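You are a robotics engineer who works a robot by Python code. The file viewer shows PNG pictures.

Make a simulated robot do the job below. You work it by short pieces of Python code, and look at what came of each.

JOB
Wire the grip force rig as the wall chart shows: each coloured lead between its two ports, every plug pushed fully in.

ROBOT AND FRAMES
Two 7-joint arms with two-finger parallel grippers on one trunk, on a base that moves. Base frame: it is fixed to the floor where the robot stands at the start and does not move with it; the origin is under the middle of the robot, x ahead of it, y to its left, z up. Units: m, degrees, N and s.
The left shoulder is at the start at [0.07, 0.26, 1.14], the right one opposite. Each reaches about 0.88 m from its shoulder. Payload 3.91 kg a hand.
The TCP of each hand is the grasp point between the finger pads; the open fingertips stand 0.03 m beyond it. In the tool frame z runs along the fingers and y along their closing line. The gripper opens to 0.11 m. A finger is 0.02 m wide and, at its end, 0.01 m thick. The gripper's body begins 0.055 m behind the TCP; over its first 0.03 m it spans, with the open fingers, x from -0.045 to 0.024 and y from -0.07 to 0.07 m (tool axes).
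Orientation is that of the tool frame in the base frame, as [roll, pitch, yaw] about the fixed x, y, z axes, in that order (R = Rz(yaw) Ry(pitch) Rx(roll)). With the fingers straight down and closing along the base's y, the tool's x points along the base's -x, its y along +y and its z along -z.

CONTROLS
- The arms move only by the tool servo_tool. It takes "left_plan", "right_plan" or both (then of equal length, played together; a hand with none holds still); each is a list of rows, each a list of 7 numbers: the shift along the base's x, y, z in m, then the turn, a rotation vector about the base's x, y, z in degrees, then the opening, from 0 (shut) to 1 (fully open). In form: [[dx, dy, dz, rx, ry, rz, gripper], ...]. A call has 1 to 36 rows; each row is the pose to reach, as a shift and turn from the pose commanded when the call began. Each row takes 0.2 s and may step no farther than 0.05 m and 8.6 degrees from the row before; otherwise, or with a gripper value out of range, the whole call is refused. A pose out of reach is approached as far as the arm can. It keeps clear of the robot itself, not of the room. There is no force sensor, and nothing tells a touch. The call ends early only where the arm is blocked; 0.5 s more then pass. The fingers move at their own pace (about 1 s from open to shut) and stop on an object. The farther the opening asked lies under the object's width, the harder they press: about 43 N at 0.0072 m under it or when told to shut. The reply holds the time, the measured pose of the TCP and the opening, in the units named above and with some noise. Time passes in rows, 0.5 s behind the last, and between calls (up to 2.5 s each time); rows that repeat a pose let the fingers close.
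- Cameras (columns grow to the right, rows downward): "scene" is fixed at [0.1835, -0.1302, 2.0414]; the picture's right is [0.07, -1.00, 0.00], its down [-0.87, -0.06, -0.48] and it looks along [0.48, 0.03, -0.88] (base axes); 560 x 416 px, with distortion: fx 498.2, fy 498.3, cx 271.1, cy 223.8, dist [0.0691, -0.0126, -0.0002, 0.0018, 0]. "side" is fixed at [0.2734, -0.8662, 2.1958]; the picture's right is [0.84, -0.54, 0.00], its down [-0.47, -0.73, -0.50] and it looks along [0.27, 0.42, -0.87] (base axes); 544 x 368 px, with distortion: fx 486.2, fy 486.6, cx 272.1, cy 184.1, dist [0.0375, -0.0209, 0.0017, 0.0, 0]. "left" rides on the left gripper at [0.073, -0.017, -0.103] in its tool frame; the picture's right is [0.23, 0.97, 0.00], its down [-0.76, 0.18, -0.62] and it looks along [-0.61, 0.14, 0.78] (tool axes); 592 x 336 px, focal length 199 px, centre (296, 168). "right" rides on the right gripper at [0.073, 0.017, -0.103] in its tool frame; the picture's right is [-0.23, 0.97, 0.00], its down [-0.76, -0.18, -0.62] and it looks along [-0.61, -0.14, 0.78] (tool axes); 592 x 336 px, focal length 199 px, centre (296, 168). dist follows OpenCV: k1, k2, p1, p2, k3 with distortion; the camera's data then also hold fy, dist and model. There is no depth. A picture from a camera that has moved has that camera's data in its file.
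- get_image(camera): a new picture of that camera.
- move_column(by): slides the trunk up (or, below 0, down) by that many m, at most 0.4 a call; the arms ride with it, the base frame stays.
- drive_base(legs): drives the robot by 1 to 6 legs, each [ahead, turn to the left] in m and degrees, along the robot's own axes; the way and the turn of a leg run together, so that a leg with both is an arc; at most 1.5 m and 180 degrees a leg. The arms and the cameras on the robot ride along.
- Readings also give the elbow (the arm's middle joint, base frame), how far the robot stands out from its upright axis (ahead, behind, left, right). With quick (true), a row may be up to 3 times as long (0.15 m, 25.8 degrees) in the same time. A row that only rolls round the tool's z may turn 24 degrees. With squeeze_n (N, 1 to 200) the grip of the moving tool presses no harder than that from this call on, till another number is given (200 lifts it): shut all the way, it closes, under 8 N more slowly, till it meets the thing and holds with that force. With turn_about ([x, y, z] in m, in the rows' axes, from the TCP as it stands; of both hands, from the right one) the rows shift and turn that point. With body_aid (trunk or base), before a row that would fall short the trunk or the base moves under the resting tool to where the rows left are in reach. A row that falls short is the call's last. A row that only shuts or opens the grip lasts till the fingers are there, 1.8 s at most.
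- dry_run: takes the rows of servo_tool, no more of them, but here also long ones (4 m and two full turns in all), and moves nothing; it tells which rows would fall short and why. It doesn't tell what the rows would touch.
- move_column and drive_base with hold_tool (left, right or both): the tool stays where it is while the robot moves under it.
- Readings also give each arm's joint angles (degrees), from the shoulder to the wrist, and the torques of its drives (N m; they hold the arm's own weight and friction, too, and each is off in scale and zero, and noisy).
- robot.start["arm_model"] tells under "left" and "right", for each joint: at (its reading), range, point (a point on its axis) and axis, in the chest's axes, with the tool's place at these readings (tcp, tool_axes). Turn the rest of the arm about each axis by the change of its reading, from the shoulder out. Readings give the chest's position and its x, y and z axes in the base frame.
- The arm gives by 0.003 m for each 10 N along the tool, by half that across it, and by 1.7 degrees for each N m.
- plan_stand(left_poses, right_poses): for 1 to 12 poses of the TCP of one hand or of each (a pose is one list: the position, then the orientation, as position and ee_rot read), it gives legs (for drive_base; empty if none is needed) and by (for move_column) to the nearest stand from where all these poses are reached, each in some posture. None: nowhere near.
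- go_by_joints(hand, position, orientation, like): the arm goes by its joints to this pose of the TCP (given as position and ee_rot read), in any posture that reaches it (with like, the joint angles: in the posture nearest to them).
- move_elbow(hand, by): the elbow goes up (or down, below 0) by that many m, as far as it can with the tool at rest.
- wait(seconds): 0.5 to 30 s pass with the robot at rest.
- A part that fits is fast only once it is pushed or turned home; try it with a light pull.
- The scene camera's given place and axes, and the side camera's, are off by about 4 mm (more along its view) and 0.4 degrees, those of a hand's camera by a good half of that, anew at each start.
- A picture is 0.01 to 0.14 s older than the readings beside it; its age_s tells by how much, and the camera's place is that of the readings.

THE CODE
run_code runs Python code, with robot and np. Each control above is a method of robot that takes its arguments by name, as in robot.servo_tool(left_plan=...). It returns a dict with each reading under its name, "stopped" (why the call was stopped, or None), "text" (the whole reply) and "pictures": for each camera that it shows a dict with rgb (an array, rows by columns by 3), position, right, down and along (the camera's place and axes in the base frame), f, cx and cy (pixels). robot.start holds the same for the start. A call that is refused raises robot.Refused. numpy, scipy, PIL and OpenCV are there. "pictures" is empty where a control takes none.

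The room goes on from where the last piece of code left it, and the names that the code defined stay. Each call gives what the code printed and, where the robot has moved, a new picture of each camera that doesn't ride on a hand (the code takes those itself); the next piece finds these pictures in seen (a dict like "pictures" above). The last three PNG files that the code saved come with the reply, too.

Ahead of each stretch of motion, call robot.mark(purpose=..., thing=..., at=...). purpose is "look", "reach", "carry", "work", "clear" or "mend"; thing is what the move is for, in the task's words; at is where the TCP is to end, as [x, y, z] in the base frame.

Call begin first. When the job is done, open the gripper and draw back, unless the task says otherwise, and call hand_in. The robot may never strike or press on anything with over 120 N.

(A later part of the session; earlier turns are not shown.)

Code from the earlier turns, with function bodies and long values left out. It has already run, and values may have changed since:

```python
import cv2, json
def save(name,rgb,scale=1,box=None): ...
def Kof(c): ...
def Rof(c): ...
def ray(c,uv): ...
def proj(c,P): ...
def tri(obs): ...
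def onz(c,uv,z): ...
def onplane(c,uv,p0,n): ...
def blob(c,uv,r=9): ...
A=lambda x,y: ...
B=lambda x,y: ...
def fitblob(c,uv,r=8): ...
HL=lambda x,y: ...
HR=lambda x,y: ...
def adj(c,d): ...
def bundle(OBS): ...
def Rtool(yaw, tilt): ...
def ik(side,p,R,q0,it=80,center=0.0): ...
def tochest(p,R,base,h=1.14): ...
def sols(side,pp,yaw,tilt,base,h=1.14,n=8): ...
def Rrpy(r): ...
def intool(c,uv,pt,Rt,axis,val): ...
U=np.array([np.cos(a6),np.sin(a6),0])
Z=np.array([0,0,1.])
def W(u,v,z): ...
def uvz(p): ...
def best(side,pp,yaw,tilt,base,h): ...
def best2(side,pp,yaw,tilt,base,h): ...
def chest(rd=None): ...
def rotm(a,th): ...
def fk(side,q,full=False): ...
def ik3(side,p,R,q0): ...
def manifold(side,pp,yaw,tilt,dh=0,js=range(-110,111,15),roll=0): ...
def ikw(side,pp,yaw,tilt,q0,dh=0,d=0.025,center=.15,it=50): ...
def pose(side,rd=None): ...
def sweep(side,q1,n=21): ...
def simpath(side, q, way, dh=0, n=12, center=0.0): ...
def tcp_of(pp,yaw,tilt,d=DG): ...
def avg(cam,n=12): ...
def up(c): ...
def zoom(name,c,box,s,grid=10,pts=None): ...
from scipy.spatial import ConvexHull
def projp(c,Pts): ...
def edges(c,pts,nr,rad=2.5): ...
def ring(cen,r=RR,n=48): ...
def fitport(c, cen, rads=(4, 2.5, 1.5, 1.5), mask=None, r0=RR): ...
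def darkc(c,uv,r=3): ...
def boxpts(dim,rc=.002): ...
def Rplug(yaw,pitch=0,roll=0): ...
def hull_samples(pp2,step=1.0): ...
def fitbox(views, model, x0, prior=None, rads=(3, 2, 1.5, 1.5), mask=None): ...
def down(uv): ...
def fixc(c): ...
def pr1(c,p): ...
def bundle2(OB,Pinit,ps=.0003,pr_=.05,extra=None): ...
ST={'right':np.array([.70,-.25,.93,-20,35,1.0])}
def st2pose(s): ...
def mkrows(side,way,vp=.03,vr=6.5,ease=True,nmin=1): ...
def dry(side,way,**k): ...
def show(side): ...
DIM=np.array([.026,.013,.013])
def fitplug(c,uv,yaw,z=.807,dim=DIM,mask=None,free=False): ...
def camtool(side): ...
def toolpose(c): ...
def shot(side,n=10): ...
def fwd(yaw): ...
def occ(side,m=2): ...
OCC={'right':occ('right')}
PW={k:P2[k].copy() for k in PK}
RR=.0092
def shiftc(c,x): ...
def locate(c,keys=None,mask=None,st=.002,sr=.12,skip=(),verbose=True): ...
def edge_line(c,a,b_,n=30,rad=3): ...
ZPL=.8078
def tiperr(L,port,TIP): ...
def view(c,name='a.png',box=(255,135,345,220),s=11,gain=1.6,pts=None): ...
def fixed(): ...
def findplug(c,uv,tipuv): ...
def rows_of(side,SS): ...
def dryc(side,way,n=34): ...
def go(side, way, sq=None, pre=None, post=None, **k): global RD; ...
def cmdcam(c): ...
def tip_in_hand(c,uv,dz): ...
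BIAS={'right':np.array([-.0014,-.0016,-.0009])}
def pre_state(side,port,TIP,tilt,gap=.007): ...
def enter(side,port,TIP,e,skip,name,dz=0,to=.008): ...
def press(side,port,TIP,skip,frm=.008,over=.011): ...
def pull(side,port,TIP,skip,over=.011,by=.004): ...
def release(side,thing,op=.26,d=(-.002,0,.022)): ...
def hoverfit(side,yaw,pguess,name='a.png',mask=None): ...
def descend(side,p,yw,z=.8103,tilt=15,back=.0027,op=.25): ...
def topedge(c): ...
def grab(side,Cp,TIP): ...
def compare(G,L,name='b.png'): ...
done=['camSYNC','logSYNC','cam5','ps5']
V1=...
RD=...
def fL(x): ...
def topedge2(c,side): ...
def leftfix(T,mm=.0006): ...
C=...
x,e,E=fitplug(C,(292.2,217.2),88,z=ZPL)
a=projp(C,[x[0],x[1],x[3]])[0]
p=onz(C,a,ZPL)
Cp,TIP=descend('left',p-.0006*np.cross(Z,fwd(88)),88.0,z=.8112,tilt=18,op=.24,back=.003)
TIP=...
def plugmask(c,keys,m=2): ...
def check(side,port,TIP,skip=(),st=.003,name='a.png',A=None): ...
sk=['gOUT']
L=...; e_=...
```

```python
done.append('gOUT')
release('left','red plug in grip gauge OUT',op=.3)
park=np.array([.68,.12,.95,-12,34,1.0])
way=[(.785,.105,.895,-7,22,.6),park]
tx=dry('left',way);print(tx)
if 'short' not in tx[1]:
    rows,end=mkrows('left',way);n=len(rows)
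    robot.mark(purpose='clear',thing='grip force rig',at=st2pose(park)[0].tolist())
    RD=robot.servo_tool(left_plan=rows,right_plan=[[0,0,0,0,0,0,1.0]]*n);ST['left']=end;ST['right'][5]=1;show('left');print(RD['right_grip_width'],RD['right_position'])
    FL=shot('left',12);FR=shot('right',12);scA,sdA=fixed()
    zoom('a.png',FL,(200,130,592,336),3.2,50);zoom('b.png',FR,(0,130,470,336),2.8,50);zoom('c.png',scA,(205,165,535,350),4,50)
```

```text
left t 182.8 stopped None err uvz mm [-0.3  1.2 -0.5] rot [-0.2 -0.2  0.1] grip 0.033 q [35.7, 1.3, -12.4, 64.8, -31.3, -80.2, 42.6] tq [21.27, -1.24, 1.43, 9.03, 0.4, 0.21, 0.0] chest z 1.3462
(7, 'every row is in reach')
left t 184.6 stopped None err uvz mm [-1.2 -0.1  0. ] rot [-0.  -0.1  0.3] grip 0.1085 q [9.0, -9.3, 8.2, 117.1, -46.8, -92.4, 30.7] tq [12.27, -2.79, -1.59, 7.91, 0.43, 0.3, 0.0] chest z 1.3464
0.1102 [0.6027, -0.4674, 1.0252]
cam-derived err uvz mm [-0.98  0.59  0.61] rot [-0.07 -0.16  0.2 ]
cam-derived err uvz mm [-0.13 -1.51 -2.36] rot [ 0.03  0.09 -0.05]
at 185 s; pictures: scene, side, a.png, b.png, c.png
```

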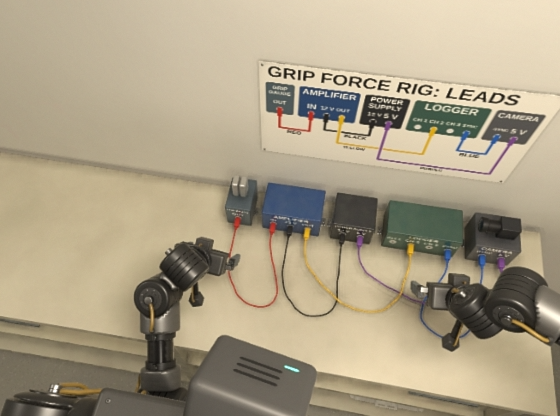

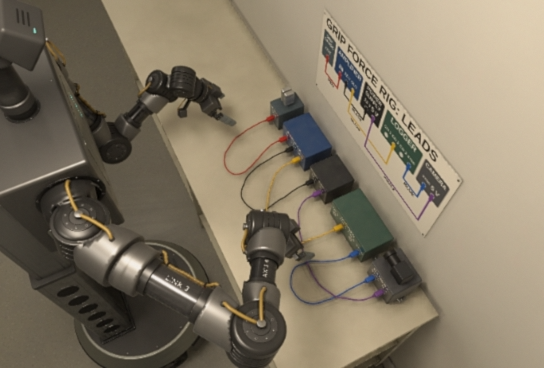

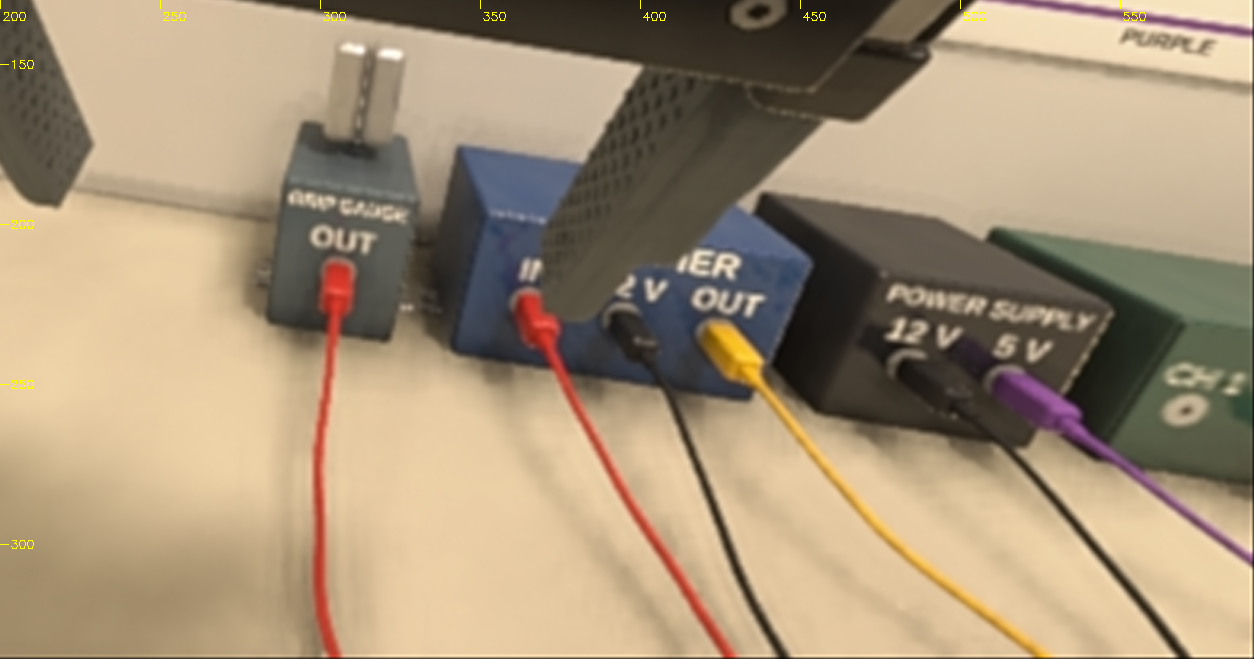

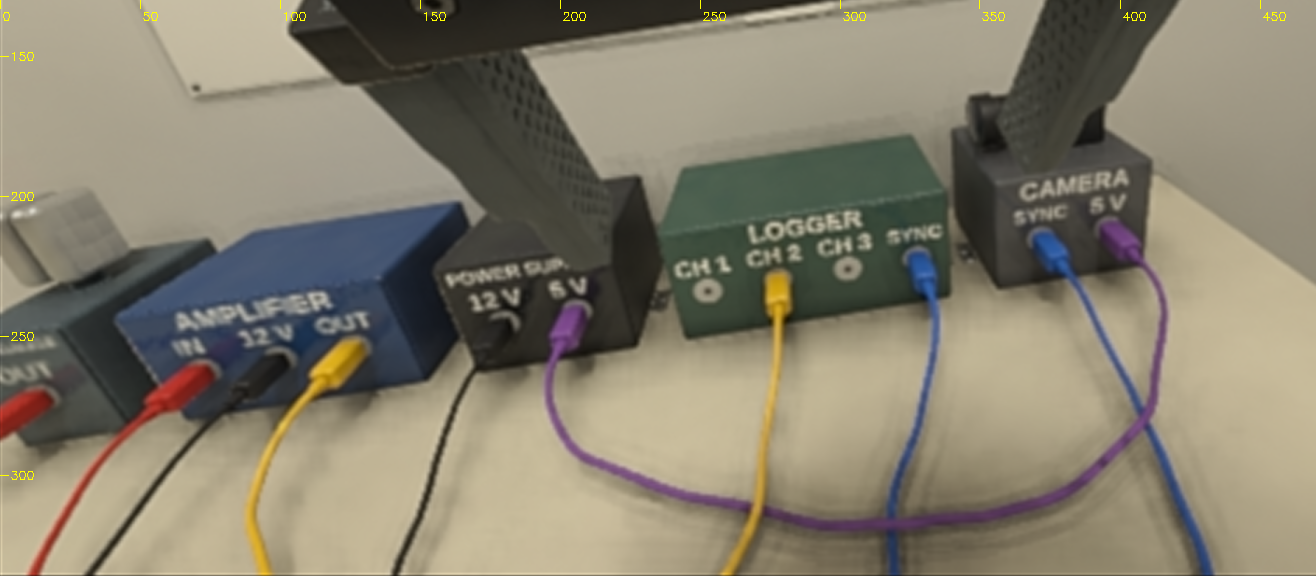

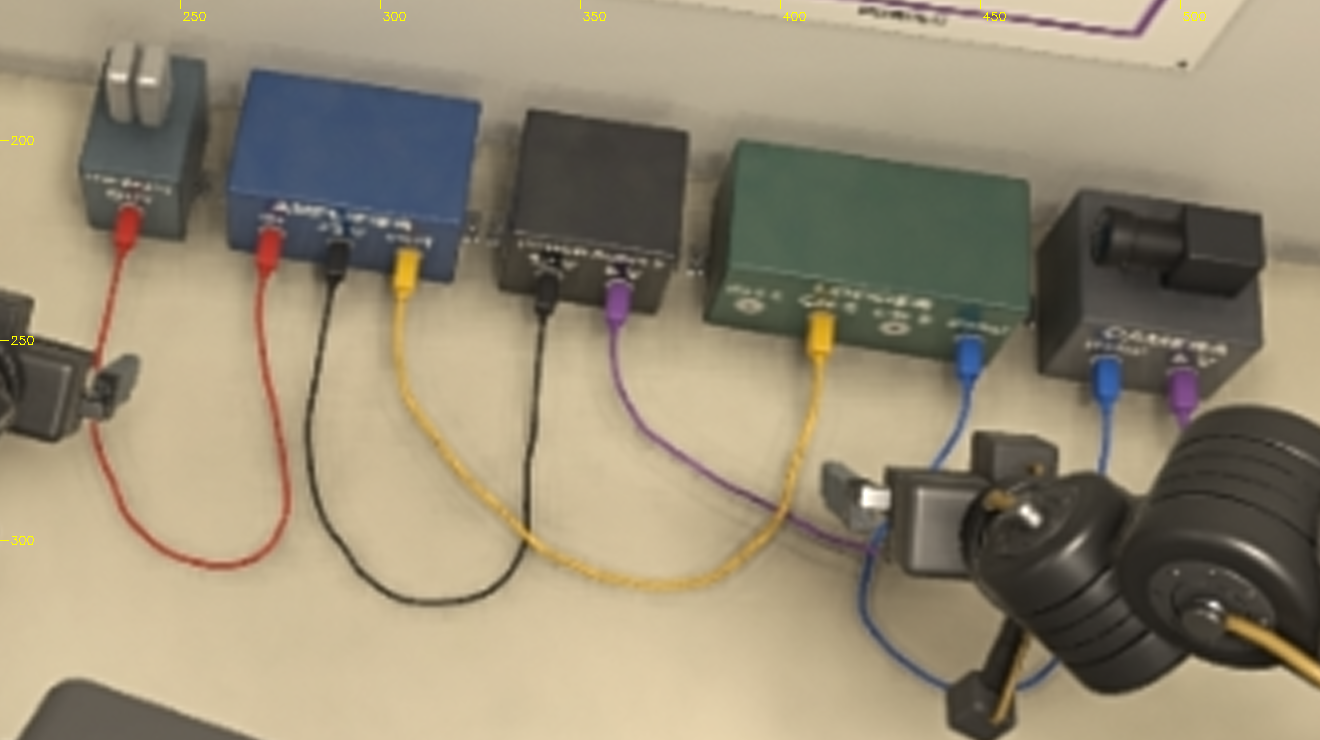

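```python
def standoff(c,keys):
    L=locate(c,keys=[k for k in keys]+[k for k in('logCH1','logCH3') if c['name']=='right'],mask=plugmask(c,keys,0),st=.003,verbose=False);out={};Es=[]
    for k in keys:
        x,e,E=fitbox([L],lambda y:[(PW[k]-(.0134+y[0])*U,Rplug(-6),DIM)],[0.0],rads=(2,1.5,1.5));out[k]=(round(float(x[0])*1000,1),round(e,2))
        pts=projp(L,PW[k]-.0134*U+boxpts(DIM)@Rplug(-6).T);Es.append(hull_samples(pts,3.0)[0])
    print(c['name'],out);return L,np.vstack(Es)
LR,ER=standoff(FR,['ampIN','amp12','ampOUT','ps12','ps5','logCH2','logSYNC','camSYNC','cam5'])
LL,EL=standoff(FL,['gOUT','ampOUT','ps12','ps5'])
zoom('a.png',LR,(180,195,420,265),5.5,50,pts=ER);zoom('b.png',LL,(285,195,550,275),5,50,pts=EL);zoom('c.png',scA,(255,55,560,190),4.2,0);
```

```text
right {'ampIN': (0.8, 0.35), 'amp12': (0.6, 0.15), 'ampOUT': (1.4, 0.49), 'ps12': (2.2, 0.3), 'ps5': (2.3, 0.3), 'logCH2': (-1.0, 0.54), 'logSYNC': (-4.3, 0.5), 'camSYNC': (1.6, 0.27), 'cam5': (-5.0, 0.29)}
left {'gOUT': (-4.6, 0.71), 'ampOUT': (1.8, 0.48), 'ps12': (1.1, 0.32), 'ps5': (1.4, 0.33)}
at 185 s; pictures: a.png, b.png, c.png
```

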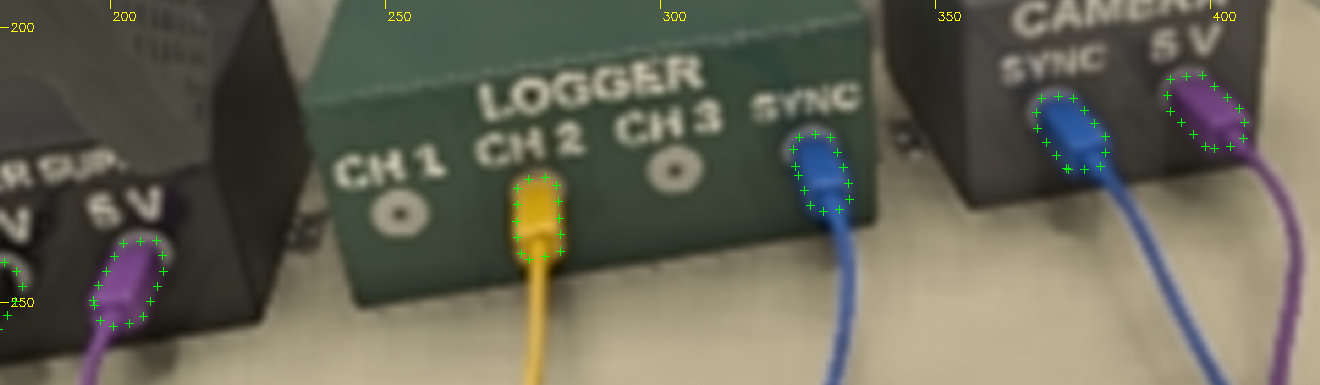

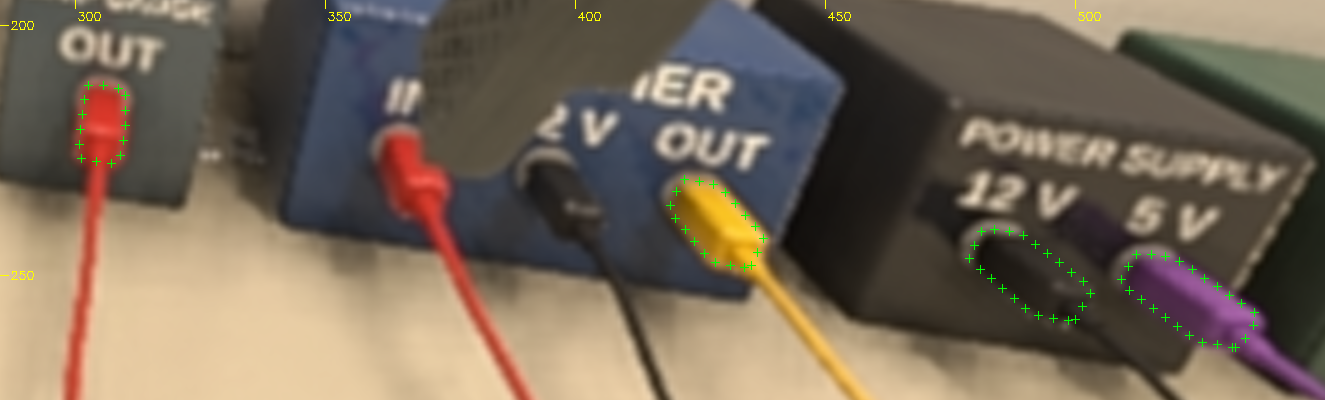

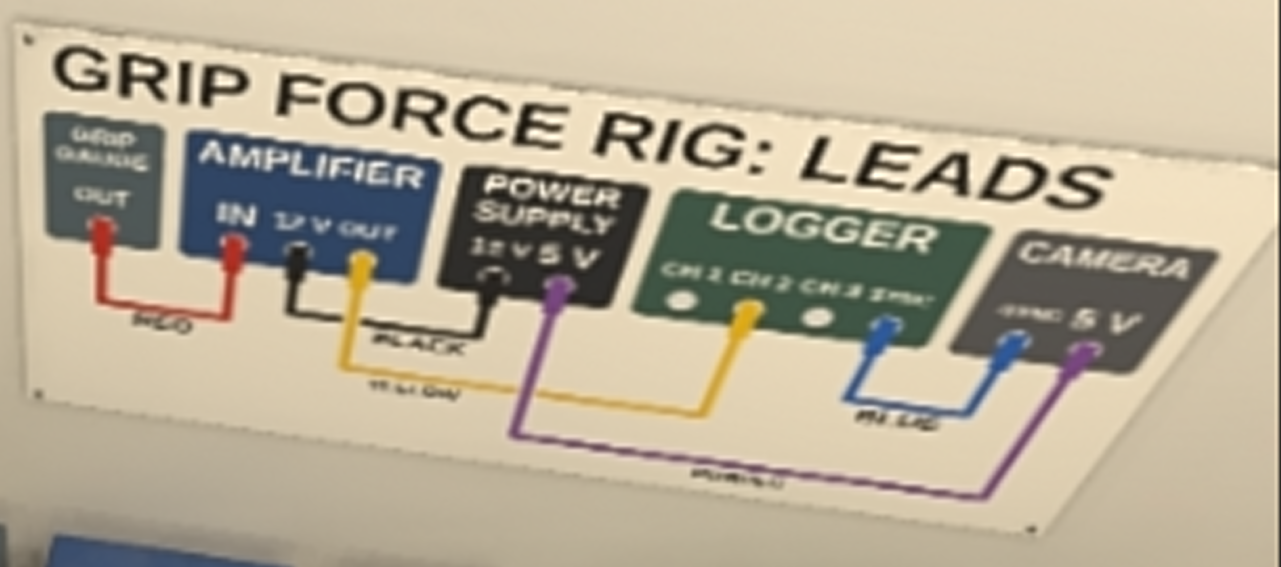

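```python
def standoff2(Lc,keys):
    out={};Es=[]
    for k in keys:
        pc_=projp(Lc,PW[k])[0];pr_=projp(Lc,PW[k]-.027*U)[0];d=(pr_-pc_);d/=d@d
        x,e,E=fitbox([Lc],lambda y:[(PW[k]-(.0138+y[0])*U,Rplug(-6),DIM)],[0.0],rads=(2,1.5,1.5),mask=lambda j,pts:(pts-pc_)@d>.7)
        out[k]=(round(float(x[0])*1000,1),round(e,2));Es.append(hull_samples(projp(Lc,PW[k]-.0138*U+boxpts(DIM)@Rplug(-6).T),3.0)[0])
    print(out);return np.vstack(Es)
E1=standoff2(L,['ampIN','amp12'])
LV=locate(V1,keys=['ampIN','amp12','logCH3'],mask=np.zeros((336,592),bool),st=.003)
E2=standoff2(LV,['ampOUT','ps12','ps5','logCH2','logSYNC','camSYNC','cam5'])
zoom('a.png',L,(395,175,592,275),6,20,pts=E1);zoom('b.png',LV,(85,170,420,245),4,50,pts=E2);
```

```text
{'ampIN': (1.7, 0.55), 'amp12': (1.0, 0.46)}
locate: shift uvz mm [-1.98 -0.89 -0.78] rot [ 0.05 -0.   -0.02] {'ampIN': (60, 0.09), 'logCH3': (60, 0.07), 'amp12': (60, 0.09)}
{'ampOUT': (2.2, 0.43), 'ps12': (0.5, 0.37), 'ps5': (2.3, 0.23), 'logCH2': (3.0, 0.42), 'logSYNC': (0.3, 0.64), 'camSYNC': (0.3, 0.4), 'cam5': (4.2, 0.42)}
at 185 s; pictures: a.png, b.png
```

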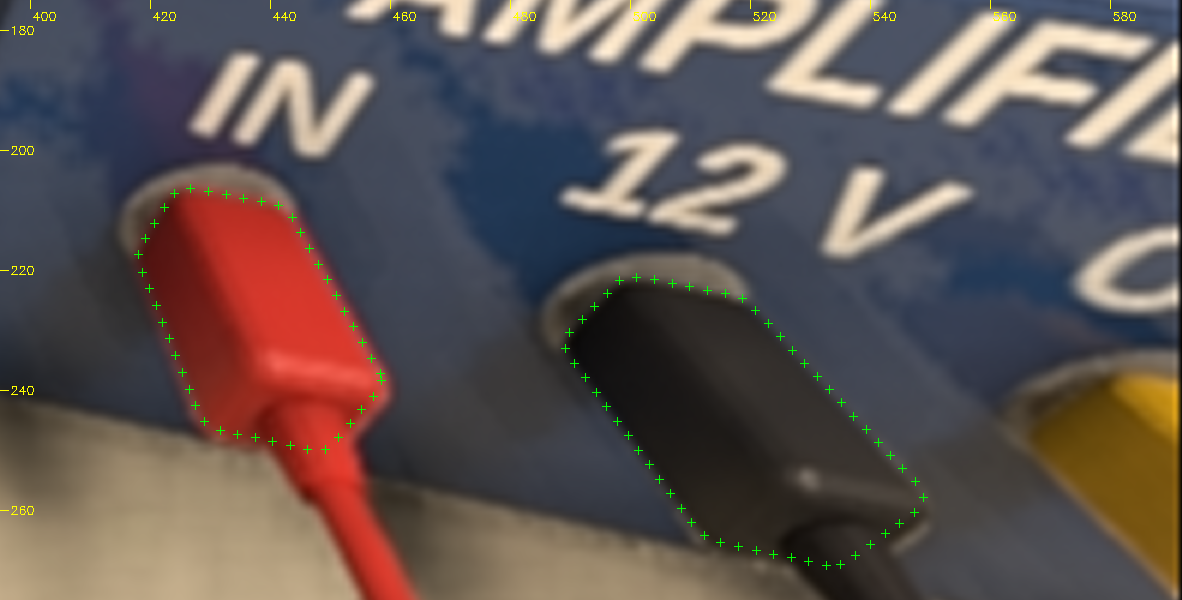

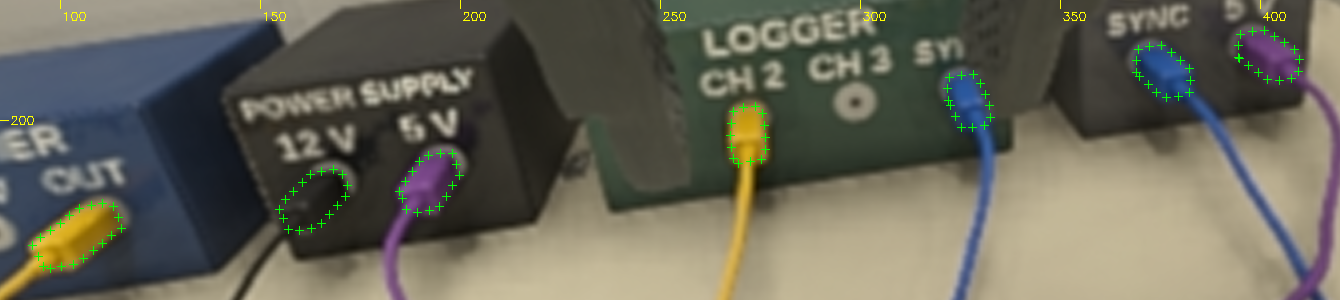

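Request:
hand_in()

```text
Handed in.
```

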